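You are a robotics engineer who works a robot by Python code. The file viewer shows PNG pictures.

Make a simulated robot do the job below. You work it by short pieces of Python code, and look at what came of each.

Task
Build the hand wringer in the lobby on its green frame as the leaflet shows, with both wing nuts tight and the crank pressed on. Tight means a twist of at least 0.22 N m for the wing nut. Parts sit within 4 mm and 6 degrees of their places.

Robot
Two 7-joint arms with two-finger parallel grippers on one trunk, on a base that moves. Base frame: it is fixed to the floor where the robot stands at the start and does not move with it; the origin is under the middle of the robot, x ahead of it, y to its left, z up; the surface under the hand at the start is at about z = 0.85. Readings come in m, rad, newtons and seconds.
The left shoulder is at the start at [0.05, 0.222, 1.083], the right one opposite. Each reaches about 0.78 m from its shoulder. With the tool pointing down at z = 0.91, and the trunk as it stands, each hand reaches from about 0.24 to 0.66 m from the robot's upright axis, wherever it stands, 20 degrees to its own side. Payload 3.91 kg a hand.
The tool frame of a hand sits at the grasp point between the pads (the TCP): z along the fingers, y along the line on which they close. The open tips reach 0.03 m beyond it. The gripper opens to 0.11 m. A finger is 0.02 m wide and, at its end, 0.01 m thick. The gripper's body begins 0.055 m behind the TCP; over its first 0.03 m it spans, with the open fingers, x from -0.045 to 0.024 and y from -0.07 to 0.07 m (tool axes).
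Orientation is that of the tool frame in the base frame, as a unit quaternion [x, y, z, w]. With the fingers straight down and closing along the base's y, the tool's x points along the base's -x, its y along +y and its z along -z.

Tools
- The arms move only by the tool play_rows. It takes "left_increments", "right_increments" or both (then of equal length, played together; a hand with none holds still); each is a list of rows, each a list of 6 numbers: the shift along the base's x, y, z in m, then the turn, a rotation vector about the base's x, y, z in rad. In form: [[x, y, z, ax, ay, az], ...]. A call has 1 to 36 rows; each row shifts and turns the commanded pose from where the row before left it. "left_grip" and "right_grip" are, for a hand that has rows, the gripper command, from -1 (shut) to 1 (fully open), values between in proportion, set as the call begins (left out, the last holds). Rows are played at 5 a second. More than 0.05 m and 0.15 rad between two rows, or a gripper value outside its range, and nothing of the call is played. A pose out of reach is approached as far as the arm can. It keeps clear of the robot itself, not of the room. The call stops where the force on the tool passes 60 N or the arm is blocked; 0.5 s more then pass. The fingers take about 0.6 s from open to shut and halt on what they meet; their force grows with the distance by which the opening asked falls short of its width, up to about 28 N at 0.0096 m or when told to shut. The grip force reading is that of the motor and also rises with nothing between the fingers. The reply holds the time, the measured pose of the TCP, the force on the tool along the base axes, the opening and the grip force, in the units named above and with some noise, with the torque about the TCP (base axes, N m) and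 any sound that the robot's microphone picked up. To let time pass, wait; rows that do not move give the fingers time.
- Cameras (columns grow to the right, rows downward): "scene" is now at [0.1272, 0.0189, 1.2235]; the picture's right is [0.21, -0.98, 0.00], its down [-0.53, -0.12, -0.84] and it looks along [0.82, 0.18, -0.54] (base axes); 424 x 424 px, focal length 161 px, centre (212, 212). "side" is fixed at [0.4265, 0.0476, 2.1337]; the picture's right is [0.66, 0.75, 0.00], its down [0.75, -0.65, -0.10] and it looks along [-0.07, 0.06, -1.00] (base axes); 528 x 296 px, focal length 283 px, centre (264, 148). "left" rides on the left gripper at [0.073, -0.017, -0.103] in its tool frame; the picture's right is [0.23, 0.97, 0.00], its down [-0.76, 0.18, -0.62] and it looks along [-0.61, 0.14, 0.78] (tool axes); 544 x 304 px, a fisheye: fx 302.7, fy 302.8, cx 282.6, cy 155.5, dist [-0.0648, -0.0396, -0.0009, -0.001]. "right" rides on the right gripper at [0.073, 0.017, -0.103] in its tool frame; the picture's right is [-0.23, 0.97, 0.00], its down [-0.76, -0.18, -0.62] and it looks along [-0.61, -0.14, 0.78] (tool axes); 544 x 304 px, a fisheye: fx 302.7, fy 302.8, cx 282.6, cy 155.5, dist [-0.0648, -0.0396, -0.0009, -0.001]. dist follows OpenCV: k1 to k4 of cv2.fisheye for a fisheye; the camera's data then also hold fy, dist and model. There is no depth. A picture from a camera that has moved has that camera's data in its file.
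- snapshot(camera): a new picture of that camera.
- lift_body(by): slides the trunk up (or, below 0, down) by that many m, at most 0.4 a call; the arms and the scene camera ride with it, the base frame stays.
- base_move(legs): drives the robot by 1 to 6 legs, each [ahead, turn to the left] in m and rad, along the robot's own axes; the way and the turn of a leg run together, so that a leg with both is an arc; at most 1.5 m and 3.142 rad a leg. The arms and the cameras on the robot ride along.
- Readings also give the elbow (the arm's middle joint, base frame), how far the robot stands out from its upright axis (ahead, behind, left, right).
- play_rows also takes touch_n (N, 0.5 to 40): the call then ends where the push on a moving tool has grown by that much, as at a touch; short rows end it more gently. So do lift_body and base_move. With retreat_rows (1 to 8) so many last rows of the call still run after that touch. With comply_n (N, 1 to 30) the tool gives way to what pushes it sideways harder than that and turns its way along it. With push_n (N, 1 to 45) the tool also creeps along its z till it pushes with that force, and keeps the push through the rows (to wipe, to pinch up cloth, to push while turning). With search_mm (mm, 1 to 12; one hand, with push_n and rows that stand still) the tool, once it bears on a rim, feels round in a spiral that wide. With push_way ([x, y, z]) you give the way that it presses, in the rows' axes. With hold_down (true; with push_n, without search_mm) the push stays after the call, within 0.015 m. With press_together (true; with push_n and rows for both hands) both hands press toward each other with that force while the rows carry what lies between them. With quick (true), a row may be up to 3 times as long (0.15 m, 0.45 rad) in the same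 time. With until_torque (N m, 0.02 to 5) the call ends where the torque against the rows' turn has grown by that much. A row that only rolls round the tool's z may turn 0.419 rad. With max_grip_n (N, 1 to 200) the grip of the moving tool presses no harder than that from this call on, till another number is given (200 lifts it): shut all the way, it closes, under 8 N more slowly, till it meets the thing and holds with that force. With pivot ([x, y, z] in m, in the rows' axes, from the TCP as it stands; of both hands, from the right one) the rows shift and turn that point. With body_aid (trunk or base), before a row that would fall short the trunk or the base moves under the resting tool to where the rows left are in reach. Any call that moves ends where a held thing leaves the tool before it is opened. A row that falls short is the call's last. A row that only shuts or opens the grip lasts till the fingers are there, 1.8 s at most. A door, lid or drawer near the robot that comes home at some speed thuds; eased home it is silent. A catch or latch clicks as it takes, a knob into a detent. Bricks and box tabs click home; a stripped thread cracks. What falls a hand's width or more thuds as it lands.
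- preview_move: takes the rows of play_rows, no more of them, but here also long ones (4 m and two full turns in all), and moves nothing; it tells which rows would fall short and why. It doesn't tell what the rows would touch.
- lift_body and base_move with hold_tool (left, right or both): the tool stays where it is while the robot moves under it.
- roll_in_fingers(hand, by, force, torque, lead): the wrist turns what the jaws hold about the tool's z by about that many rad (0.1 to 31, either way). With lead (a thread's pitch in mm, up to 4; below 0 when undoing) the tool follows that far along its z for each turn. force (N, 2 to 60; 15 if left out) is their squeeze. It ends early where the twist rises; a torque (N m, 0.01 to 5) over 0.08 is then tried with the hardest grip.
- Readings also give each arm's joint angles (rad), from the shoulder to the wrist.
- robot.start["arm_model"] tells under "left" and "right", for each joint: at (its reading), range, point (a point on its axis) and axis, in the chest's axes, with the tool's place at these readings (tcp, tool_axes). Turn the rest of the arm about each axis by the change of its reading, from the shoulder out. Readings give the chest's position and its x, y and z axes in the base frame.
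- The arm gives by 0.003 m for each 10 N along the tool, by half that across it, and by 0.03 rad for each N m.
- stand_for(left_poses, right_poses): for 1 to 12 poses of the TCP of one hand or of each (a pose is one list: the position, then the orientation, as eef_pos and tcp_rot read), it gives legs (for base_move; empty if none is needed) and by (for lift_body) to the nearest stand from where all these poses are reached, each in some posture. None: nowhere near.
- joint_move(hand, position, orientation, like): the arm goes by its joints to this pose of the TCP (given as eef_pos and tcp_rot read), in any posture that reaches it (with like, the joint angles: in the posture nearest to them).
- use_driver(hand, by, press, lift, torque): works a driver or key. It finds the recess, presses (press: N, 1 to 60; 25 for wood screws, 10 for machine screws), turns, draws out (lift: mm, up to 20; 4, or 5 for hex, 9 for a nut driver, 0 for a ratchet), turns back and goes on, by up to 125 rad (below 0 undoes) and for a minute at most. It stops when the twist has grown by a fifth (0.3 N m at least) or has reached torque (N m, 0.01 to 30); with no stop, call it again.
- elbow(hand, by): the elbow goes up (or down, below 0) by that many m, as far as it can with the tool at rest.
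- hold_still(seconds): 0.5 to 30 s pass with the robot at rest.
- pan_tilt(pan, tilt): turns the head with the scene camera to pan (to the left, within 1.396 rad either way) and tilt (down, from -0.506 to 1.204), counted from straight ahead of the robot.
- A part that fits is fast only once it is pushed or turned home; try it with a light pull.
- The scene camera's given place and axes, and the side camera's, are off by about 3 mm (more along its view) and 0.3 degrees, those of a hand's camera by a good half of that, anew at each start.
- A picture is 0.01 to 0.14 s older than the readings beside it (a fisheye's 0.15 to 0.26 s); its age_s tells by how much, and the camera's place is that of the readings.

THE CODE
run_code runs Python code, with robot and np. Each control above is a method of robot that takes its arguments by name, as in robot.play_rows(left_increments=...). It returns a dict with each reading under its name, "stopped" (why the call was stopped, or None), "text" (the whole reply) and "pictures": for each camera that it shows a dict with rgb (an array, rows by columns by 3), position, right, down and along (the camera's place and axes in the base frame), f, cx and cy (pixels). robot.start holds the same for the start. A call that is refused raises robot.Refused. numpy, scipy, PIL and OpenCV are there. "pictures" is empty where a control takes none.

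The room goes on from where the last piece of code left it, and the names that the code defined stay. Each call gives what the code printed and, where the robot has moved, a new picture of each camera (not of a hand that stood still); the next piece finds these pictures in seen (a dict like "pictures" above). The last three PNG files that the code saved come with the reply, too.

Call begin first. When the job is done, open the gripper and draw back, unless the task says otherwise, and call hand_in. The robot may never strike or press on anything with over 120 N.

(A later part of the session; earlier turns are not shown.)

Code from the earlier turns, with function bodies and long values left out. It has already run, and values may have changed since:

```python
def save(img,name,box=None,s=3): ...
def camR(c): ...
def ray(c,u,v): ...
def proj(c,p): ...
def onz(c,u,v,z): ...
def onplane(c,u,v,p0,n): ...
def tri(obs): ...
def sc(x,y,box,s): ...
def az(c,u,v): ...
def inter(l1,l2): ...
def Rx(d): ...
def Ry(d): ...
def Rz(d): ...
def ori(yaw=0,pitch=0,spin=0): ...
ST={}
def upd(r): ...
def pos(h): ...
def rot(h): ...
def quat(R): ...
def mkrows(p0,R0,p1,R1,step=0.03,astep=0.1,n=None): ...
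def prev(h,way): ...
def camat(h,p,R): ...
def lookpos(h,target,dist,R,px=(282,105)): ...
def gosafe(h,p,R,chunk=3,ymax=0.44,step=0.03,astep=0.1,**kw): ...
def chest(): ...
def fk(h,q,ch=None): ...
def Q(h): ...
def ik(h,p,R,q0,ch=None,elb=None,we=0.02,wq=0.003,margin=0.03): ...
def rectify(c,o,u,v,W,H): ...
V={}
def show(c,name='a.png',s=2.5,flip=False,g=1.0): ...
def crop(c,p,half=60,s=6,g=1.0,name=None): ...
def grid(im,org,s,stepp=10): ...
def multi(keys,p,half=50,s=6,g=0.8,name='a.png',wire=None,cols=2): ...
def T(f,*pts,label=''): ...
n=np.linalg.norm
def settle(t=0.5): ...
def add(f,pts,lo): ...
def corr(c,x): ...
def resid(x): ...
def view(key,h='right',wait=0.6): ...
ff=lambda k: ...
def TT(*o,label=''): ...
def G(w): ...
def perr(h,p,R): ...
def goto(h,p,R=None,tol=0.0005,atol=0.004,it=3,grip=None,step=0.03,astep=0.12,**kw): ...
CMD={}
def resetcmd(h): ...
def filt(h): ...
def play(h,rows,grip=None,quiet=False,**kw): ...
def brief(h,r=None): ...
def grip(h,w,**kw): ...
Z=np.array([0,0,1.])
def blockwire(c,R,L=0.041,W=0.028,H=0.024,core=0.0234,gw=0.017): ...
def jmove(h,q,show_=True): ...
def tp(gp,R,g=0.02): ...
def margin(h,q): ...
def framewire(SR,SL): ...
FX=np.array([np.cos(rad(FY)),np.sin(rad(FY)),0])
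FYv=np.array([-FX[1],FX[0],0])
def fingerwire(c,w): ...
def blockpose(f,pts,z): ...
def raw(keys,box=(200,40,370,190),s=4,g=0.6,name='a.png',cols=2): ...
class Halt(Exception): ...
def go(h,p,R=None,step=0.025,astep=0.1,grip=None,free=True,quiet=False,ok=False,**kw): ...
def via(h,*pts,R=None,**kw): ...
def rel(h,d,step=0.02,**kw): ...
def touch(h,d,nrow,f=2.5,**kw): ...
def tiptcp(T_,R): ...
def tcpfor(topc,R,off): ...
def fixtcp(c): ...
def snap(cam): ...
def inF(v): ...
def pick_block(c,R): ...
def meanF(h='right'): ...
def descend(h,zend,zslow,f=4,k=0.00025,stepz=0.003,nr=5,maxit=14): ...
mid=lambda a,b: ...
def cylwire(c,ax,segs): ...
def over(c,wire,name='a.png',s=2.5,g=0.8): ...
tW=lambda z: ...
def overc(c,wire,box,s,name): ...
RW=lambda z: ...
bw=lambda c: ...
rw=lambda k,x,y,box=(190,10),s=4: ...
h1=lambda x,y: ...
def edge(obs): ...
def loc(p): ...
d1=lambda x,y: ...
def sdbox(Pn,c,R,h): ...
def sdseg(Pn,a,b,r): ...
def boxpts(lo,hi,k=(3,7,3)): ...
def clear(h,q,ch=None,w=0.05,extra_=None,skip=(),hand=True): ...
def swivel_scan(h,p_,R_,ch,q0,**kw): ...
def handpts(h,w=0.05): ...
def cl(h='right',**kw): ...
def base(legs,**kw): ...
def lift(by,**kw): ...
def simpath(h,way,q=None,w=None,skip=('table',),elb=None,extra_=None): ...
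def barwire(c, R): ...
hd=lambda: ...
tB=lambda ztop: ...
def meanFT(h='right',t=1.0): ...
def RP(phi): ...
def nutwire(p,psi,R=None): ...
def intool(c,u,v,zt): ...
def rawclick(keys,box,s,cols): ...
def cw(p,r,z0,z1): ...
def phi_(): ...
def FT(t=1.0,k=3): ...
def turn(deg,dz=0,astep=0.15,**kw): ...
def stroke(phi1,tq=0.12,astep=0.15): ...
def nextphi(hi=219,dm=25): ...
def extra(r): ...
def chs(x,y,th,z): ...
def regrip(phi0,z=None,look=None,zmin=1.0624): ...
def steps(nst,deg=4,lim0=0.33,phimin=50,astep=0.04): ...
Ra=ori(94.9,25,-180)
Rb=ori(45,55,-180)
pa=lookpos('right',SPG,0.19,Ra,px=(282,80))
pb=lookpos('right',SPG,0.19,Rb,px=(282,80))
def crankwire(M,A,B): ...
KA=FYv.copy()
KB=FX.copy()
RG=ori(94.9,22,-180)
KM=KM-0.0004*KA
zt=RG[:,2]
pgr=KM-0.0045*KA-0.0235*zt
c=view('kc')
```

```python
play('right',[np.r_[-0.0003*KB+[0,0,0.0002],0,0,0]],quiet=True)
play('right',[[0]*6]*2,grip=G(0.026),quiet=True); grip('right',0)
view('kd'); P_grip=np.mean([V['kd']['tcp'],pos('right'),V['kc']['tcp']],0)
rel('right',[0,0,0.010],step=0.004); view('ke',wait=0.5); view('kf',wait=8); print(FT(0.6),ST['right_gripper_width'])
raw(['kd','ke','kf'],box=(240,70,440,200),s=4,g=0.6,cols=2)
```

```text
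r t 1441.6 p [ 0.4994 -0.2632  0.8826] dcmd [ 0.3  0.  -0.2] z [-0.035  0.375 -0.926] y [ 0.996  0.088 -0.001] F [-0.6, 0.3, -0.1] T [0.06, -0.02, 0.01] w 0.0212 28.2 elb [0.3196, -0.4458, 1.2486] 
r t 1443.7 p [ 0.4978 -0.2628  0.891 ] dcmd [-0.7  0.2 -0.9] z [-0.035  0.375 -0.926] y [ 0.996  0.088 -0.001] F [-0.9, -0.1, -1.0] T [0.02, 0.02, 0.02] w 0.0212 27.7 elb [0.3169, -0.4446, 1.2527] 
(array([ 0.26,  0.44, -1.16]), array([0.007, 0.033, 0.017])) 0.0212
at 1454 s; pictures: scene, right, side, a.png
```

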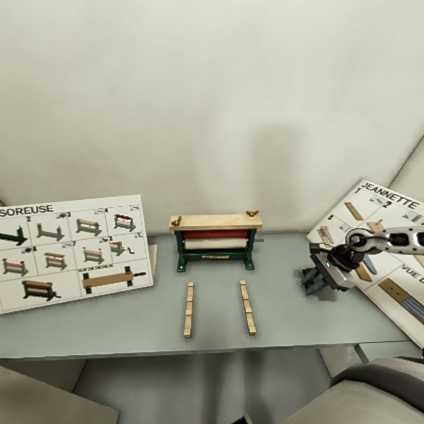

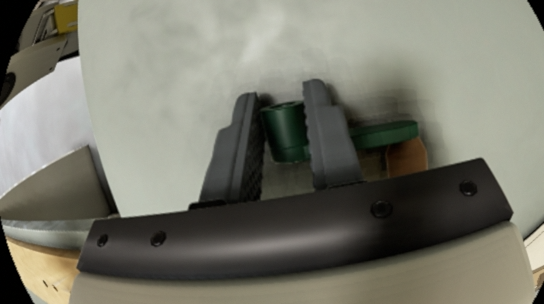

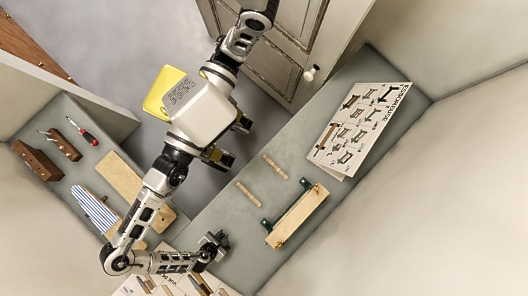

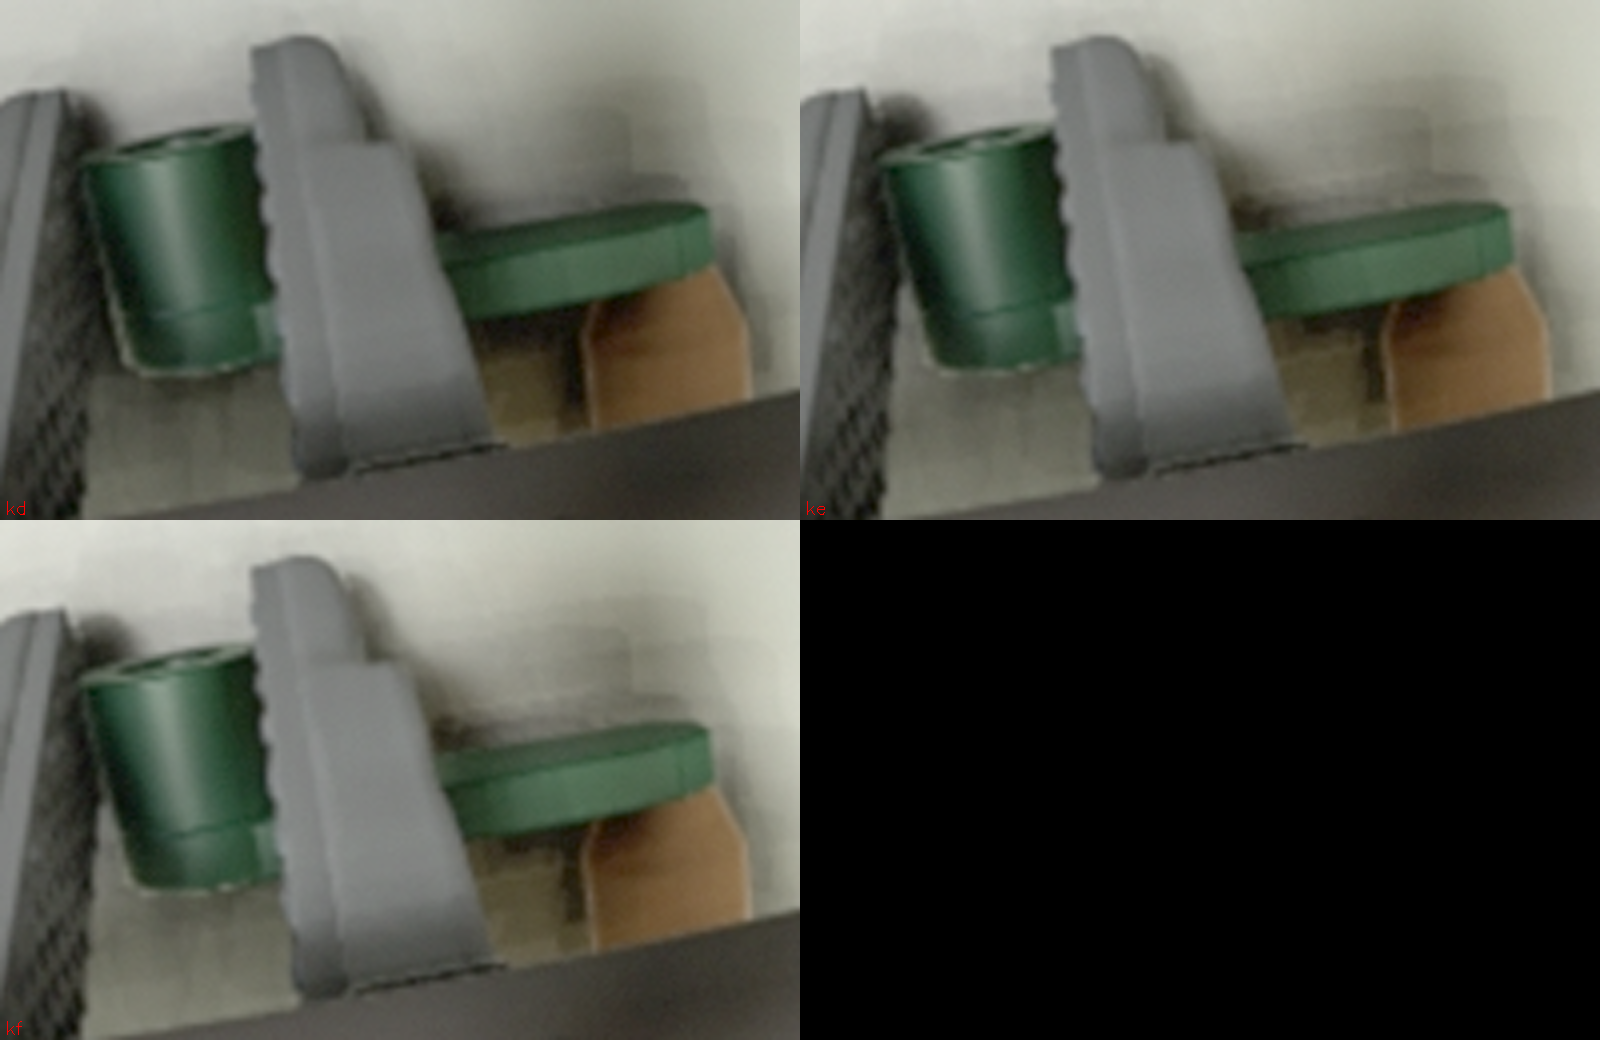

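```python
OFF=0.0113*FYv+0.0003*FX+np.array([0,0,-0.0212])
SPG=np.array([0.6383,-0.1344,0.931])
def tcp_for(depth): return SPG+depth*FYv-OFF
way=[([0.50,-0.263,0.95],RG),(tcp_for(-0.05),RG),(tcp_for(-0.010),RG),(tcp_for(0.012),RG),(tcp_for(0.021),RG)]
simpath('right',way)
go('right',*way[0],step=0.015,free=False,quiet=True); go('right',*way[1],step=0.018); go('right',*way[2],step=0.008)
c=view('i1')
def spw(tip):
    t=np.linspace(0,2*np.pi,25); W=[]
    for d,r_ in [(0,0.0038),(0.0012,0.005),(0.037,0.005)]: W.append(tip+d*FYv+r_*(np.outer(np.cos(t),FX)+np.outer(np.sin(t),Z)))
    for s in (1,-1): W.append(np.array([tip+s*0.005*FX+0.0012*FYv,tip+s*0.005*FX+0.037*FYv]))
    return W
Mn=c['tcp']+OFF
f=multi(['i1'],Mn+0.008*FYv,half=70,s=7,g=0.7,cols=1,wire=crankwire(Mn,KA,KB)[:2]+spw(SPG)+[np.array([Mn-0.025*FYv,Mn+0.05*FYv])]); print(c['tcp'],Mn)
```

```text
[ 0.5   -0.263  0.95 ] err 0.0 elb [ 0.3  -0.45  1.29] lim 4 0.51 worst (0.125, 'frame', 'hand') end [(0.131, 'frame', 'hand'), (0.147, 'leaflet2', 'hand'), (0.219, 'wallB', 'hand')]
[ 0.643 -0.196  0.952] err 0.0 elb [ 0.39 -0.4   1.15] lim 6 0.64 worst (0.043, 'frame', 'hand') end [(0.043, 'frame', 'hand'), (0.071, 'wallB', 'hand'), (0.134, 'leaflet2', 'elbow')]
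[ 0.64  -0.156  0.952] err 0.0 elb [ 0.4  -0.38  1.13] lim 6 0.64 worst (0.023, 'frame', 'hand') end [(0.023, 'frame', 'hand'), (0.071, 'wallB', 'hand'), (0.137, 'leaflet2', 'elbow')]
[ 0.638 -0.134  0.952] err 0.0 elb [ 0.41 -0.37  1.13] lim 6 0.64 worst (0.015, 'frame', 'hand') end [(0.015, 'frame', 'hand'), (0.071, 'wallB', 'hand'), (0.139, 'leaflet2', 'elbow')]
[ 0.637 -0.125  0.952] err 0.0 elb [ 0.41 -0.37  1.13] lim 6 0.63 worst (0.01, 'frame', 'hand') end [(0.01, 'frame', 'hand'), (0.071, 'wallB', 'hand'), (0.141, 'leaflet2', 'elbow')]
r t 1457.8 p [ 0.6439 -0.1959  0.9505] dcmd [ 0.4 -0.3 -1.1] z [-0.035  0.375 -0.926] y [ 0.996  0.088 -0.001] F [0.1, 0.1, -1.4] T [0.04, 0.02, 0.04] w 0.0212 28.1 elb [0.3894, -0.394, 1.1419] 
r t 1459.9 p [ 0.6411 -0.1559  0.9523] dcmd [ 1.  -0.2  0.1] z [-0.035  0.375 -0.926] y [ 0.996  0.088 -0.001] F [0.0, 0.0, -0.9] T [0.02, 0.01, 0.02] w 0.0212 27.7 elb [0.4022, -0.384, 1.1295] 
[ 0.6403 -0.1549  0.9524] [ 0.6396 -0.1436  0.9312]
at 1460 s; pictures: scene, right, side, a.png
```

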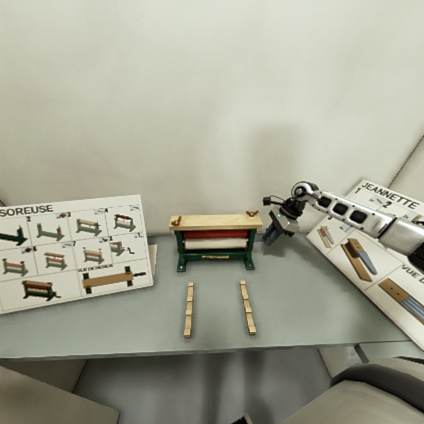

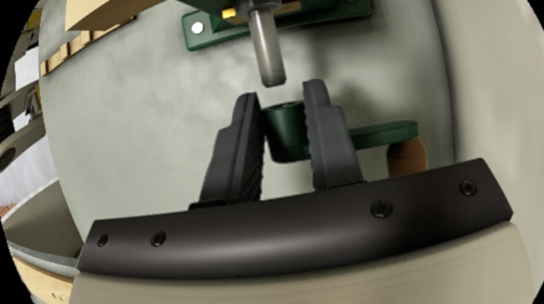

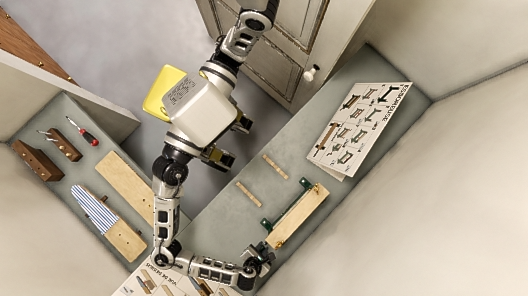

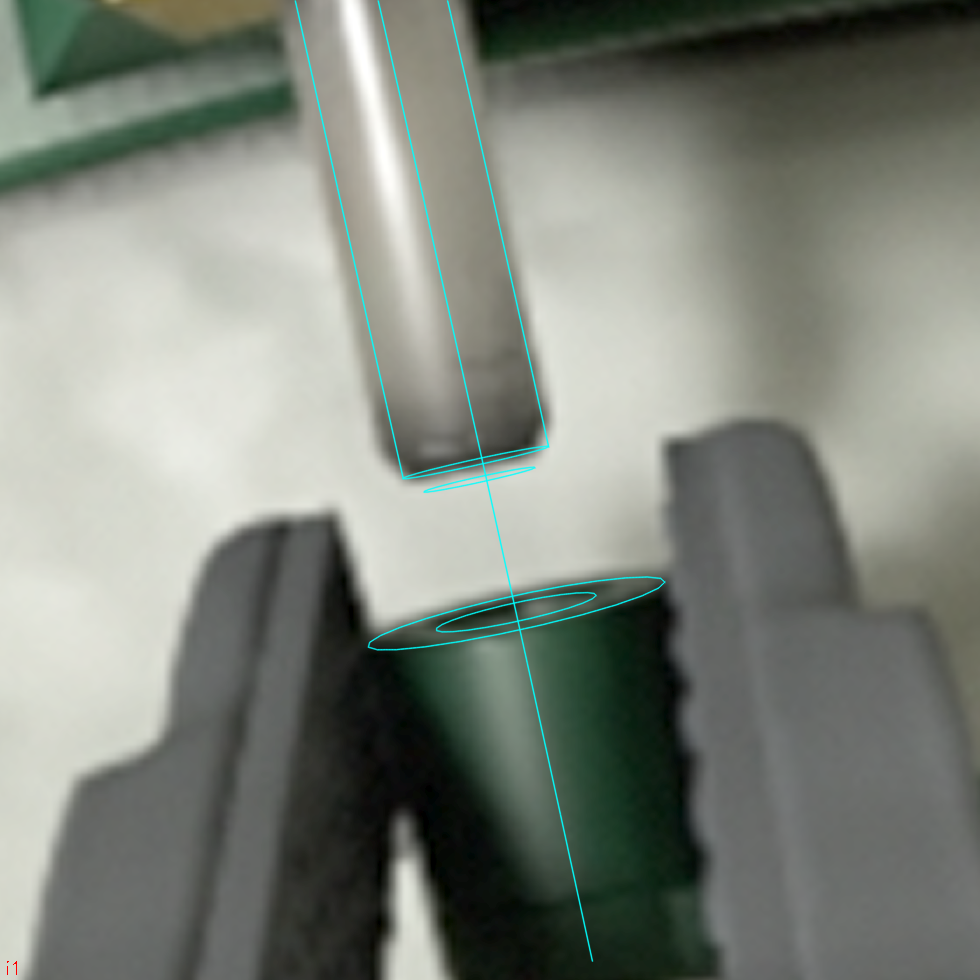

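```python
def depth(): return float((pos('right')+OFF-SPG)@FYv)-0.001
F0=FT(1.0,1)[0]; print('F0',F0)
play('right',[np.r_[-0.0004*FX,0,0,0]],quiet=True)
def fr(F): F=np.array(F)-F0; return np.round([F@FX,F@FYv,F[2]],2)
for i in range(4):
    r=play('right',[np.r_[0.001*FYv,0,0,0]]*(8 if i==0 else 5),touch_n=2.5,quiet=True); F,Tq=FT(0.8,1)
    print('depth %.1f'%(1000*depth()),pos('right'),fr(F),Tq,bool(r['stopped']))
    if r['stopped'] or depth()>0.0105: break
view('i2'); raw(['i1','i2'],box=(220,20,380,180),s=5,g=0.7,cols=2)
```

```text
F0 [ 0.17 -0.1  -0.84]
depth -3.3 [ 0.6383 -0.148   0.9506] [-0.65 -0.11  0.2 ] [0.05 0.04 0.03] False
  >>    stopped in row 5 (right hand): the force on the tool changed by as much as was asked; the commanded pose now lies on the row's line, as far along as the tool got
depth 1.5 [ 0.6383 -0.1432  0.9509] [ 0.2  -0.09  0.9 ] [ 0.03  0.03 -0.02] True
at 1468 s; pictures: scene, right, side, a.png
```

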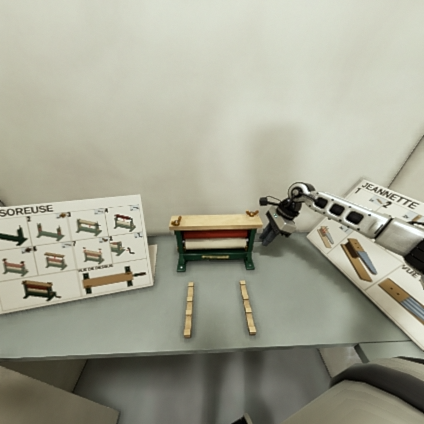

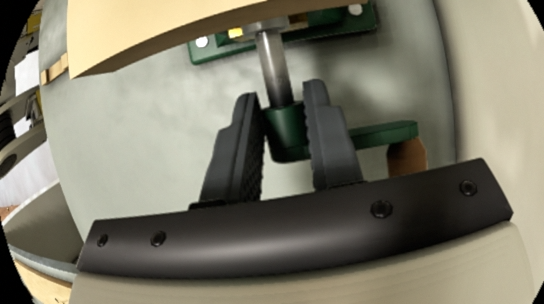

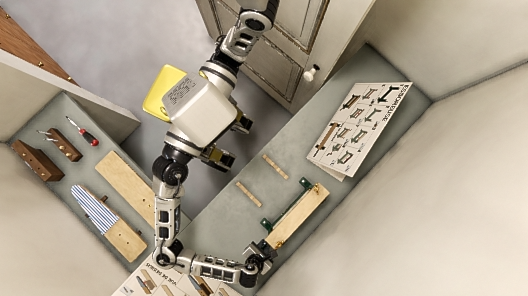

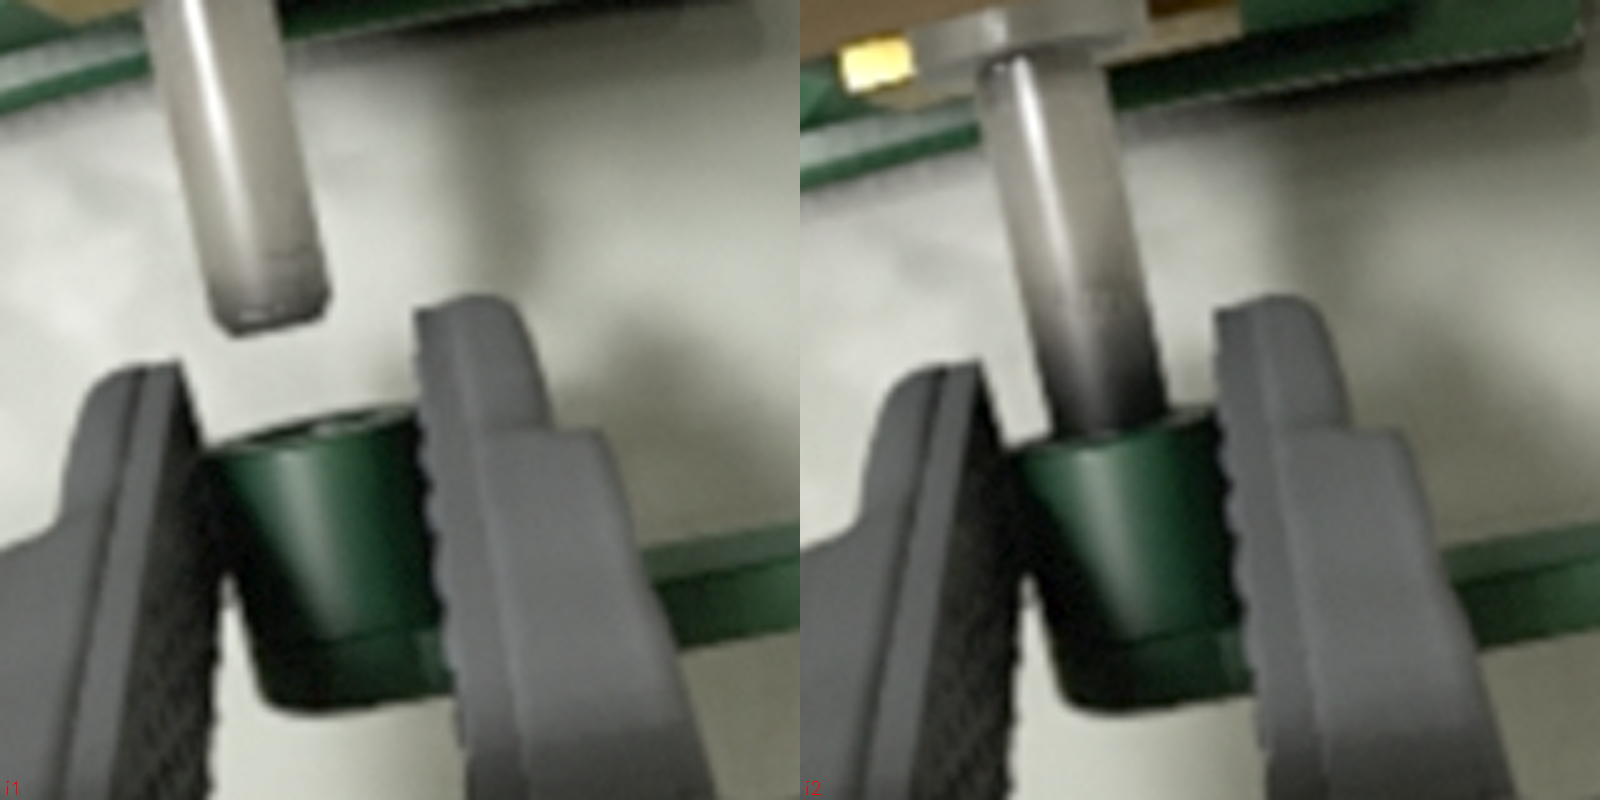

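```python
play('right',[[0,0,0.0011,0,0,0]],quiet=True); F,Tq=FT(0.8,1); print(pos('right'),fr(F))
for i in range(5):
    r=play('right',[np.r_[0.001*FYv,0,0,0]]*3,touch_n=2.5,quiet=True); F,Tq=FT(0.8,1); g_=fr(F)
    print('depth %.1f'%(1000*depth()),pos('right'),g_,Tq,bool(r['stopped']))
    if r['stopped'] or depth()>0.0095: break
    lat=np.clip(np.array([g_[0],g_[2]])*0.0002,-0.0005,0.0005)
    if n([g_[0],g_[2]])>1.2: play('right',[np.r_[lat[0]*FX+lat[1]*Z,0,0,0]],quiet=True)
view('i3'); raw(['i2','i3'],box=(220,20,380,180),s=5,g=0.7,cols=2)
```

```text
[ 0.6388 -0.1454  0.9511] [-0.43  0.03 -0.24]
  >>    stopped in row 3 (right hand): the force on the tool changed by as much as was asked; the commanded pose now lies on the row's line, as far along as the tool got
depth 0.8 [ 0.6368 -0.1441  0.9515] [ 1.65 -0.69 -0.54] [-0.01  0.03 -0.03] True
at 1472 s; pictures: scene, side, a.png
```

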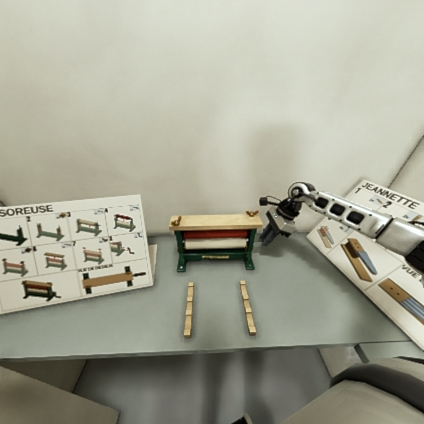

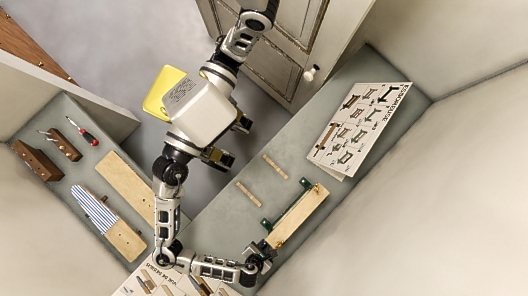

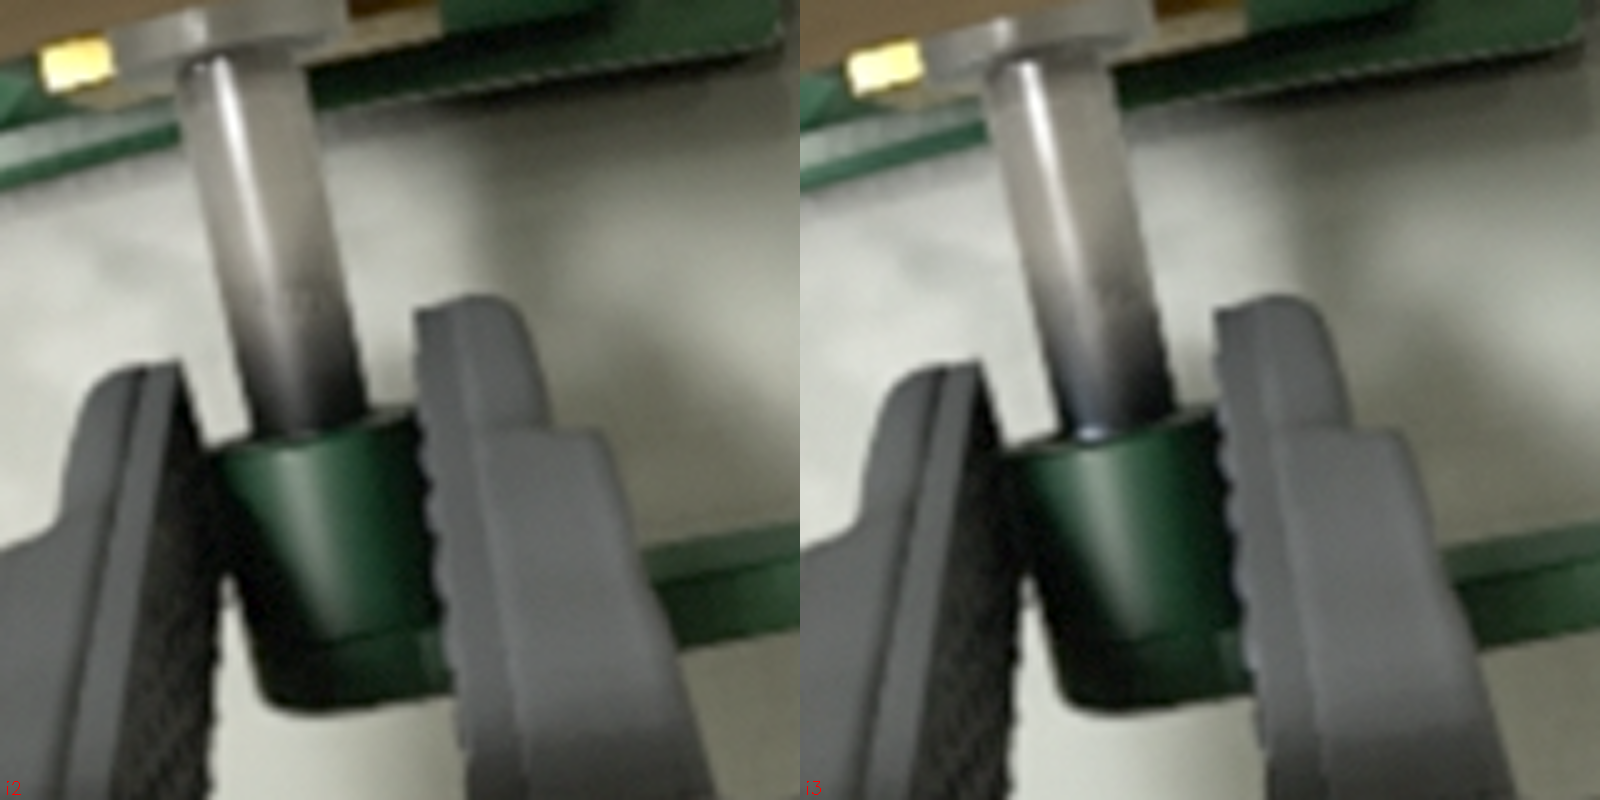

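```python
play('right',[np.r_[0.0008*FX,0,0,0]],quiet=True); F,Tq=FT(0.8,1); print(pos('right'),fr(F))
for i in range(7):
    r=play('right',[np.r_[0.001*FYv,0,0,0]]*2,touch_n=6,quiet=True); F,Tq=FT(0.8,1); g_=fr(F)
    print('depth %.1f'%(1000*depth()),pos('right'),g_,Tq,bool(r['stopped']))
    if r['stopped'] or depth()>0.0095 or g_[1]<-5: break
    lat=np.clip(np.array([g_[0],g_[2]])*0.0002,-0.0005,0.0005)
    if n([g_[0],g_[2]])>1.2: play('right',[np.r_[lat[0]*FX+lat[1]*Z,0,0,0]],quiet=True)
view('i4'); raw(['i3','i4'],box=(220,20,380,180),s=5,g=0.7,cols=2)
```

```text
[ 0.6368 -0.1442  0.9513] [ 0.62 -0.48  0.4 ]
depth 2.5 [ 0.6376 -0.1423  0.9512] [0.38 0.07 0.17] [0.05 0.02 0.  ] False
depth 4.3 [ 0.6385 -0.1404  0.9516] [0.1  0.32 0.02] [0.   0.02 0.  ] False
depth 7.2 [ 0.6377 -0.1376  0.9531] [-0.45  0.15  0.22] [0.05 0.05 0.02] False
depth 7.6 [ 0.6375 -0.1372  0.9519] [-0.19  0.21 -0.27] [ 0.02  0.07 -0.01] False
depth 11.3 [ 0.6384 -0.1334  0.9523] [ 0.36 -0.23  0.23] [ 0.01  0.01 -0.02] False
at 1481 s; pictures: scene, right, side, a.png
```

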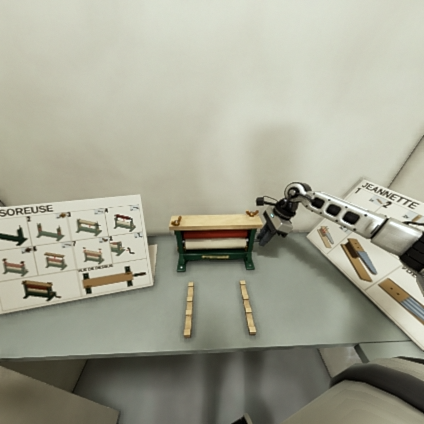

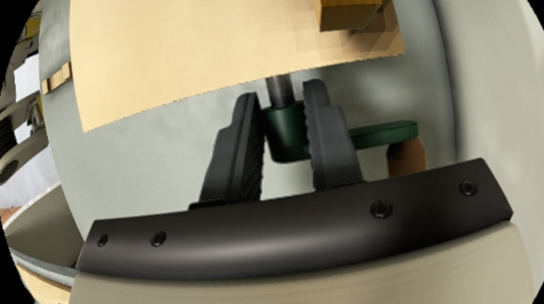

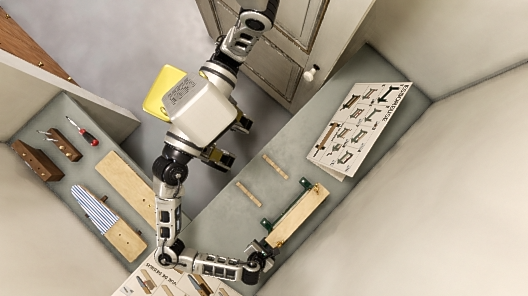

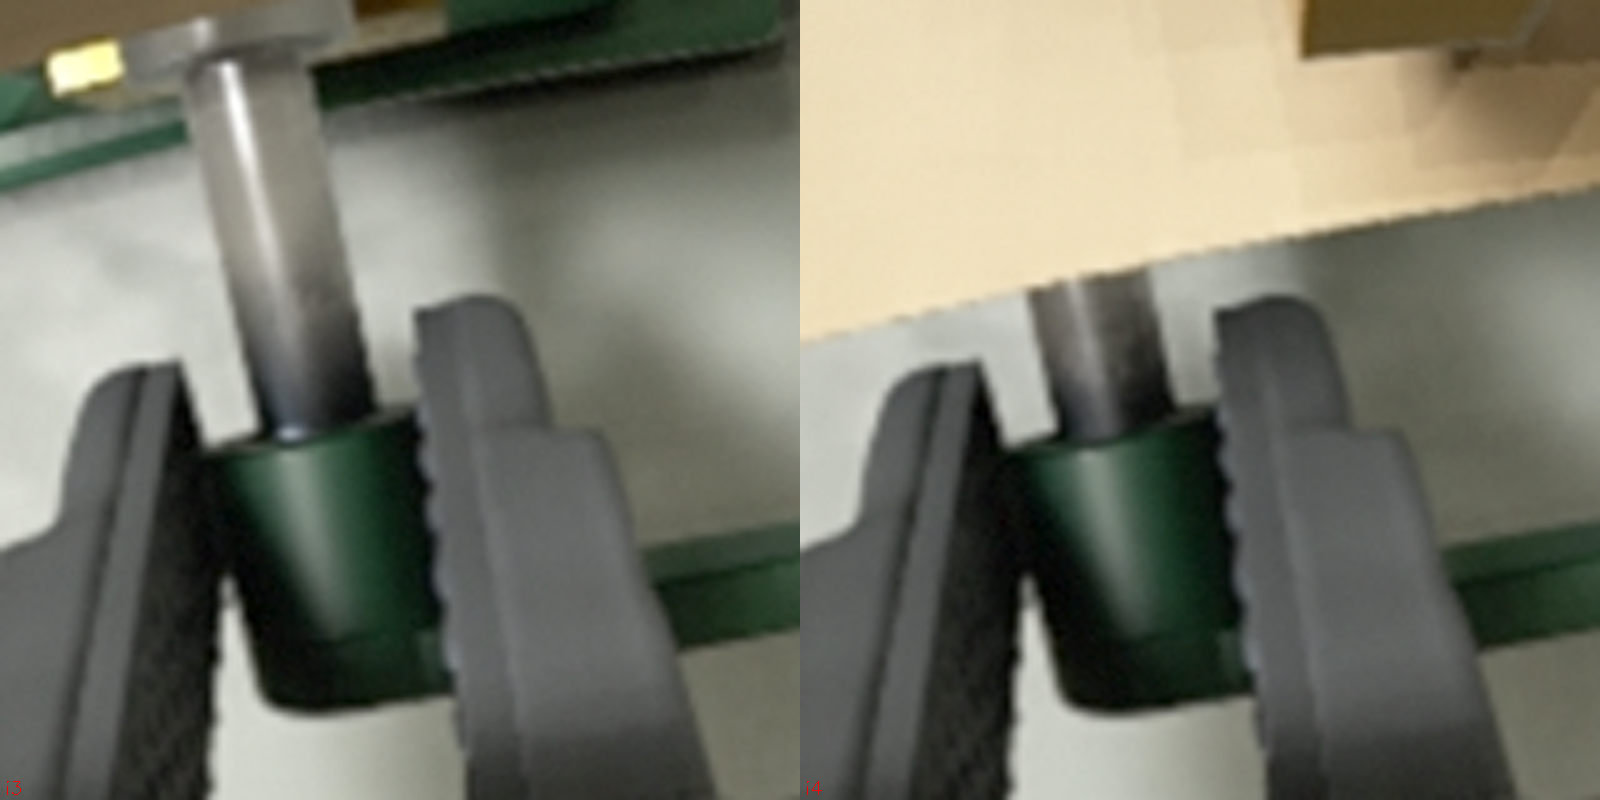

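```python
for i in range(6):
    r=play('right',[np.r_[0.001*FYv,0,0,0]]*2,touch_n=3,quiet=True); F,Tq=FT(0.8,1); g_=fr(F)
    print('depth %.1f'%(1000*depth()),pos('right'),g_,Tq,bool(r['stopped']))
    if r['stopped'] or depth()>0.0195 or g_[1]<-2: break
    lat=np.clip(np.array([g_[0],g_[2]])*0.0002,-0.0005,0.0005)
    if n([g_[0],g_[2]])>1.2: play('right',[np.r_[lat[0]*FX+lat[1]*Z,0,0,0]],quiet=True)
cl(skip=('table',))
view('i5'); raw(['i4','i5'],box=(220,20,380,180),s=5,g=0.7,cols=2)
raw(['L1','L2'],box=(0,0,544,304),s=1.6,g=0.9,cols=2,name='b.png')
```

```text
depth 12.5 [ 0.6372 -0.1323  0.9528] [-0.19  0.17  0.06] [-0.02  0.02 -0.02] False
depth 15.4 [ 0.6371 -0.1294  0.9524] [0.06 0.04 0.08] [ 0.01  0.03 -0.02] False
depth 16.8 [ 0.6362 -0.1281  0.953 ] [-0.25 -0.18 -1.77] [-0.02  0.05  0.01] False
  >>    heard: snap
depth 16.7 [ 0.637  -0.1281  0.9522] [-1.83 -4.09  1.18] [-0.06  0.03 -0.03] False
clear [(0.011, 'frame', 'hand'), (0.071, 'wallB', 'hand'), (0.138, 'leaflet2', 'elbow')]
at 1488 s; pictures: scene, right, side, a.png, b.png
```

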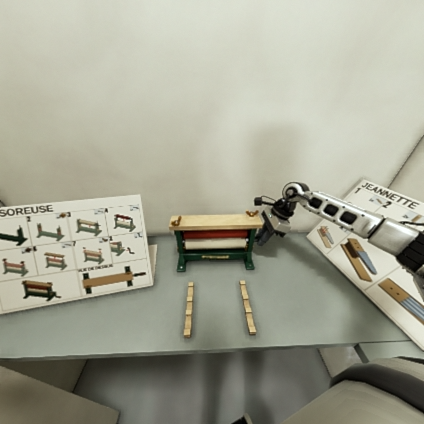

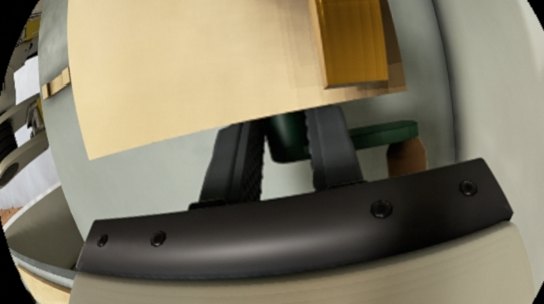

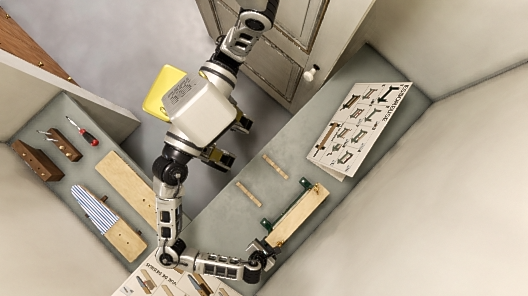

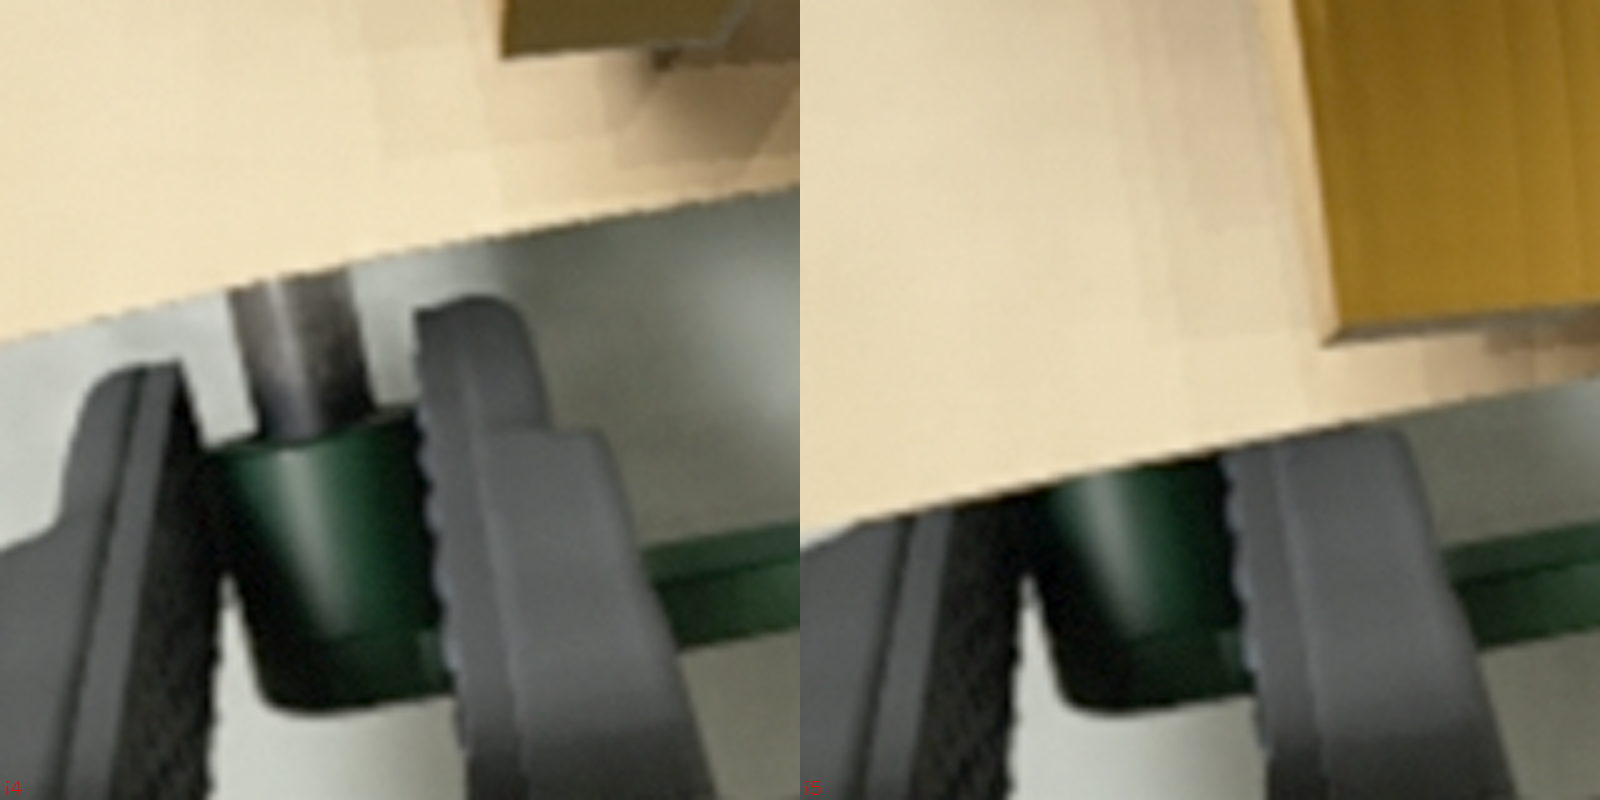

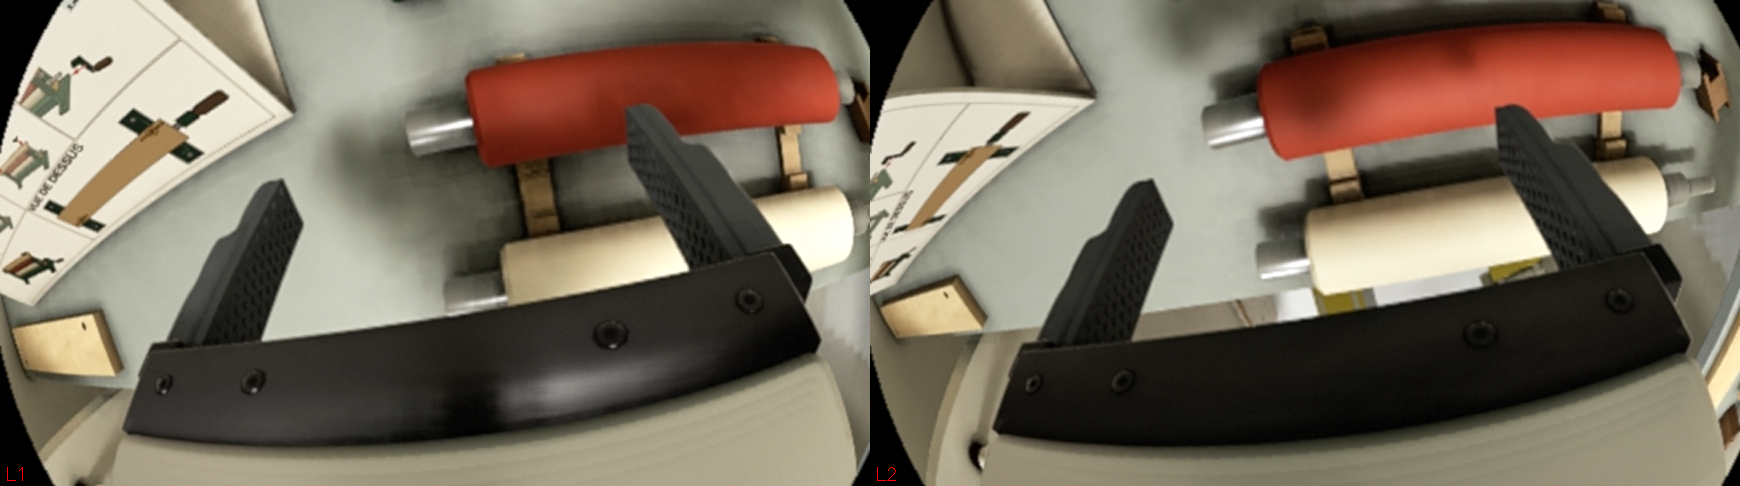

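```python
for i in range(8):
    r=play('right',[np.r_[0.0005*FYv,0,0,0]],quiet=True); F,Tq=FT(0.6,1); g_=fr(F)
    print('cmd %.1f depth %.1f'%(1000*((CMD['right'][0]+OFF-SPG)@FYv-0.001),1000*depth()),pos('right'),g_,Tq)
    if g_[1]<-14: break
view('i6')
for i in range(14):
    r=play('right',[np.r_[-0.0006*FYv,0,0,0]],quiet=True); F,Tq=FT(0.6,1); g_=fr(F)
    print('cmd %.1f depth %.1f'%(1000*((CMD['right'][0]+OFF-SPG)@FYv-0.001),1000*depth()),pos('right'),g_,Tq)
    if g_[1]>4 or depth()<0.013: break
view('i7'); raw(['i5','i6','i7'],box=(220,20,430,180),s=4,g=0.7,cols=2)
```

```text
cmd 19.3 depth 16.8 [ 0.637  -0.128   0.9522] [-1.12 -4.72  0.26] [-0.04  0.04  0.  ]
cmd 19.8 depth 16.9 [ 0.637  -0.1279  0.9522] [-1.37 -6.02  0.37] [-0.04  0.    0.04]
cmd 20.3 depth 17.1 [ 0.637  -0.1277  0.9522] [-1.58 -7.53  0.68] [-0.06 -0.01  0.06]
cmd 20.8 depth 16.2 [ 0.6363 -0.1286  0.9537] [-1.65 -9.32  0.97] [-0.07  0.    0.05]
cmd 21.3 depth 18.0 [ 0.6371 -0.1268  0.953 ] [-1.57 -8.01 -1.12] [-0.1  -0.05 -0.02]
cmd 21.8 depth 18.1 [ 0.6372 -0.1267  0.953 ] [-3.71 -9.81  1.29] [-0.1   0.02  0.05]
cmd 22.3 depth 18.2 [ 0.6371 -0.1266  0.953 ] [-1.74 -9.43  0.89] [-0.14 -0.01  0.01]
cmd 22.8 depth 18.2 [ 0.6371 -0.1266  0.953 ] [-1.65 -9.48  1.5 ] [-0.09 -0.03  0.05]
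cmd 22.2 depth 18.3 [ 0.6371 -0.1265  0.953 ] [-1.74 -7.51  0.85] [-0.17  0.    0.05]
cmd 21.6 depth 18.3 [ 0.6371 -0.1265  0.953 ] [-1.01 -5.93  0.27] [-0.2   0.01  0.01]
cmd 21.0 depth 18.4 [ 0.6371 -0.1264  0.953 ] [-1.3  -6.1   0.41] [-0.19  0.01 -0.01]
cmd 20.4 depth 18.4 [ 0.6371 -0.1264  0.953 ] [-1.18 -5.44  0.48] [-0.16 -0.01  0.03]
cmd 19.8 depth 18.4 [ 0.6372 -0.1264  0.953 ] [-3.32 -3.78  0.76] [-0.16  0.03  0.  ]
cmd 19.2 depth 18.4 [ 0.6373 -0.1264  0.953 ] [-2.82 -2.74  0.53] [-0.15  0.01 -0.02]
cmd 18.6 depth 18.4 [ 0.6373 -0.1264  0.953 ] [-3.01 -0.96  0.44] [-0.14  0.04 -0.02]
cmd 18.0 depth 18.4 [ 0.6373 -0.1264  0.953 ] [-1.35 -0.71 -1.06] [-0.1   0.05 -0.01]
cmd 17.4 depth 18.3 [ 0.6372 -0.1265  0.953 ] [-0.39  2.36  0.05] [-0.1  -0.02 -0.02]
cmd 16.8 depth 18.2 [ 0.6374 -0.1265  0.953 ] [-2.02  2.68  0.83] [-0.04  0.01 -0.07]
cmd 16.2 depth 18.1 [ 0.6374 -0.1266  0.953 ] [-2.13  4.32  0.36] [-0.02  0.04  0.  ]
at 1508 s; pictures: scene, side, a.png
```

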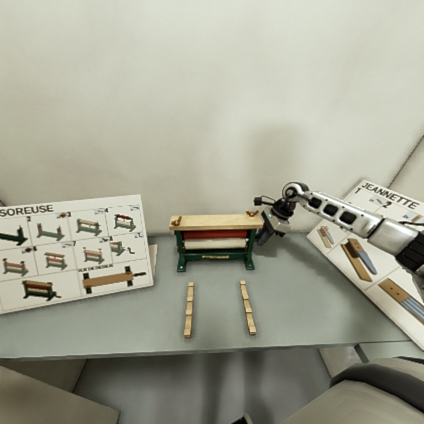

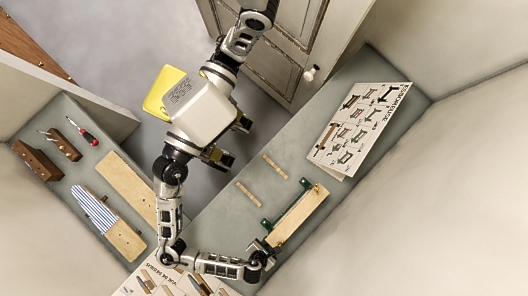

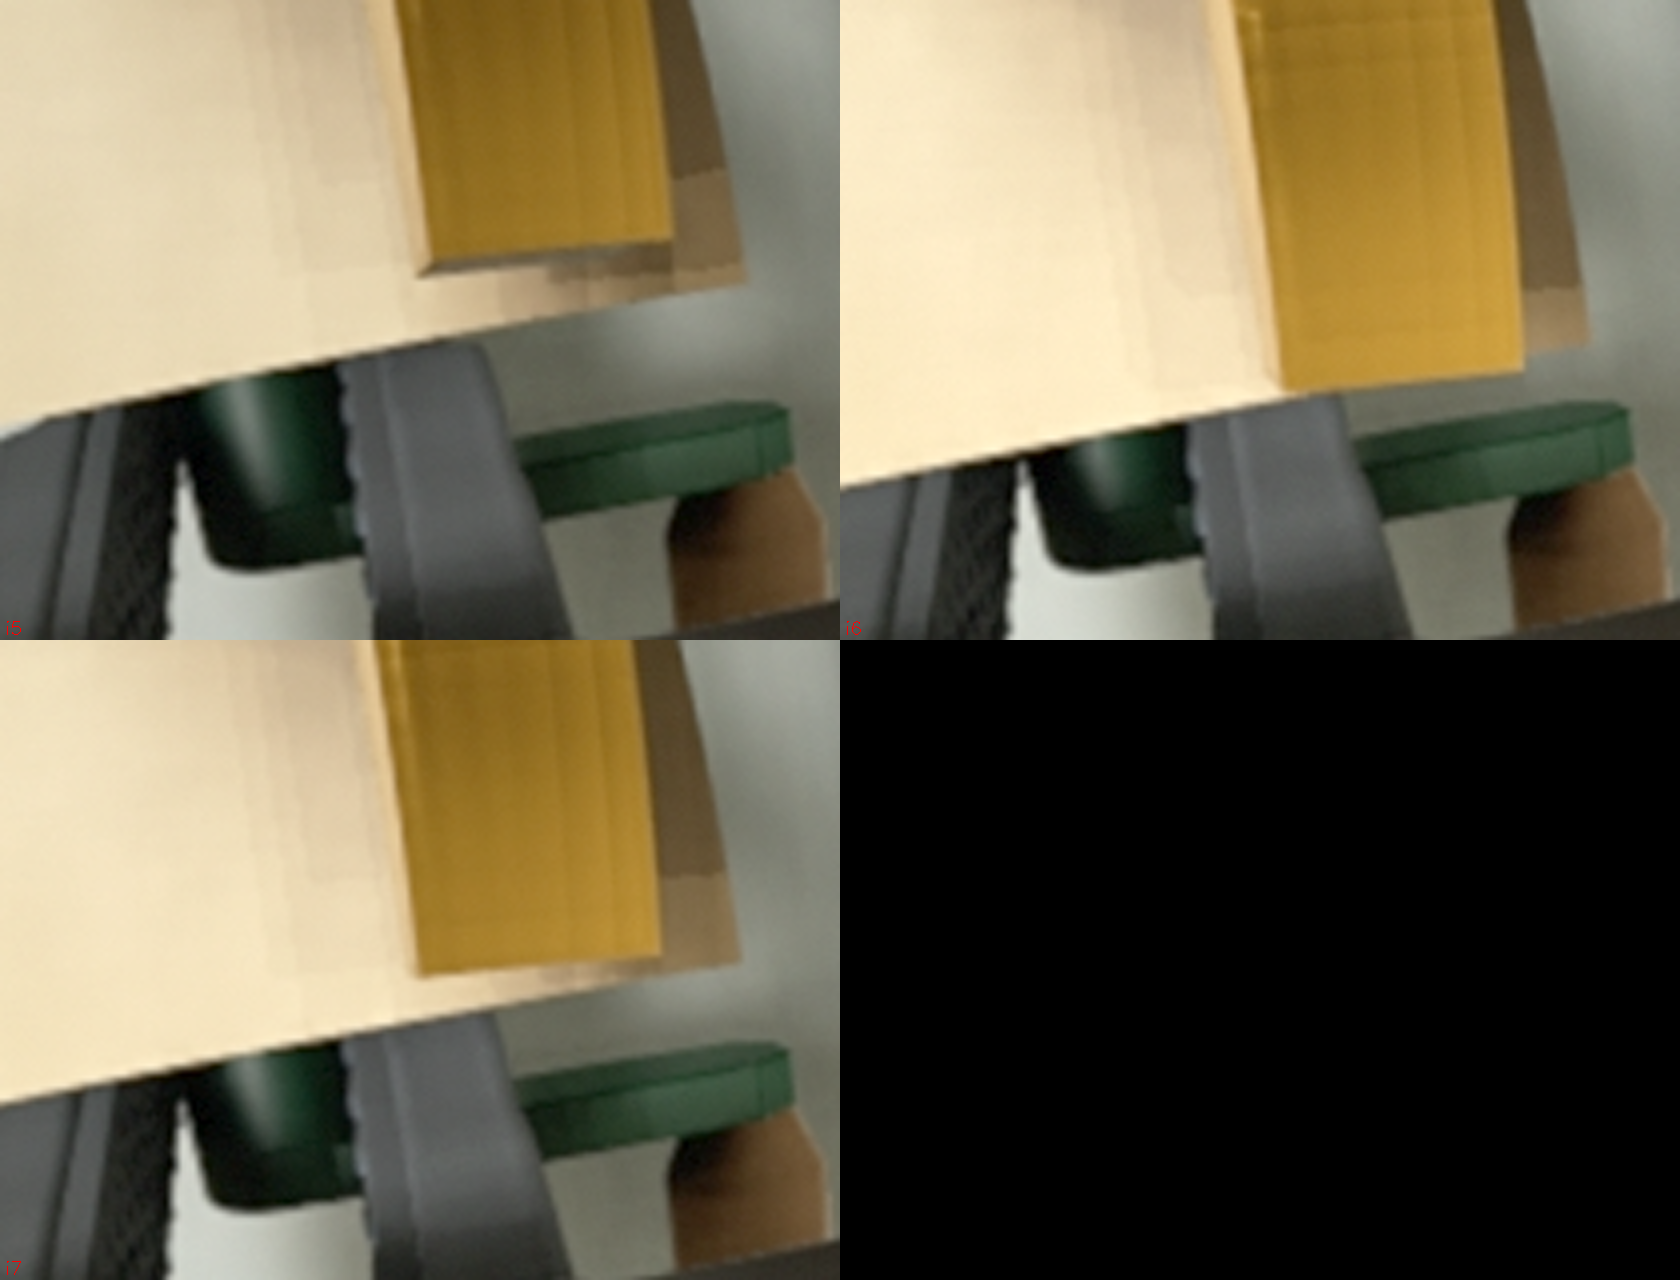

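```python
play('right',[np.r_[0.0018*FYv,0,0,0]],quiet=True); print(fr(FT(0.6,1)[0]))
play('right',[[0]*6]*5,grip=G(0.034),quiet=True); settle(); resetcmd('right')
view('j1',wait=1.5)
rel('right',-0.035*zt,step=0.007,touch_n=4)
rel('right',-0.02*FYv+[0,0,0.015],step=0.01,grip=G(0.058))
go('right',pa,Ra); view('j2')
go('right',[0.61,-0.2,1.01],ori(70,35,-180),free=False,quiet=True)
go('right',pb+[-0.015,-0.005,0.005],Rb); view('j3')
f=multi(['sp1','j2','sp3','j3'],SPG+0.012*FYv,half=70,s=5,g=0.7,cols=2)
```

```text
[-0.51  3.14  0.57]
r t 1514.7 p [ 0.6382 -0.1393  0.9844] dcmd [-0.3  0.4 -0.5] z [-0.03   0.371 -0.928] y [0.996 0.085 0.002] F [0.0, 0.1, -0.4] T [0.0, 0.0, 0.03] w 0.0343 0.0 elb [0.4109, -0.3777, 1.1343] 
r t 1516.4 p [ 0.6405 -0.1593  0.9978] dcmd [ 0.2  0.2 -1.4] z [-0.03   0.371 -0.928] y [0.996 0.085 0.002] F [-0.1, -0.1, 0.3] T [0.0, -0.01, 0.0] w 0.0582 0.1 elb [0.4037, -0.3839, 1.1416] 
r t 1517.5 p [ 0.6437 -0.1612  0.9963] dcmd [ 0.8 -1.2 -0.3] z [-0.035  0.419 -0.907] y [0.996 0.086 0.002] F [0.1, -0.5, 0.3] T [0.0, 0.02, 0.01] w 0.0582 0.0 elb [0.4029, -0.386, 1.1417] 
r t 1521.7 p [ 0.585  -0.1794  0.9801] dcmd [-0.5 -0.   0.2] z [ 0.579  0.581 -0.572] y [ 0.708 -0.707 -0.002] F [0.0, 0.4, -0.2] T [0.01, 0.0, 0.02] w 0.0582 0.0 elb [0.3107, -0.4448, 1.2633]
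at 1522 s; pictures: scene, right, side, a.png
```

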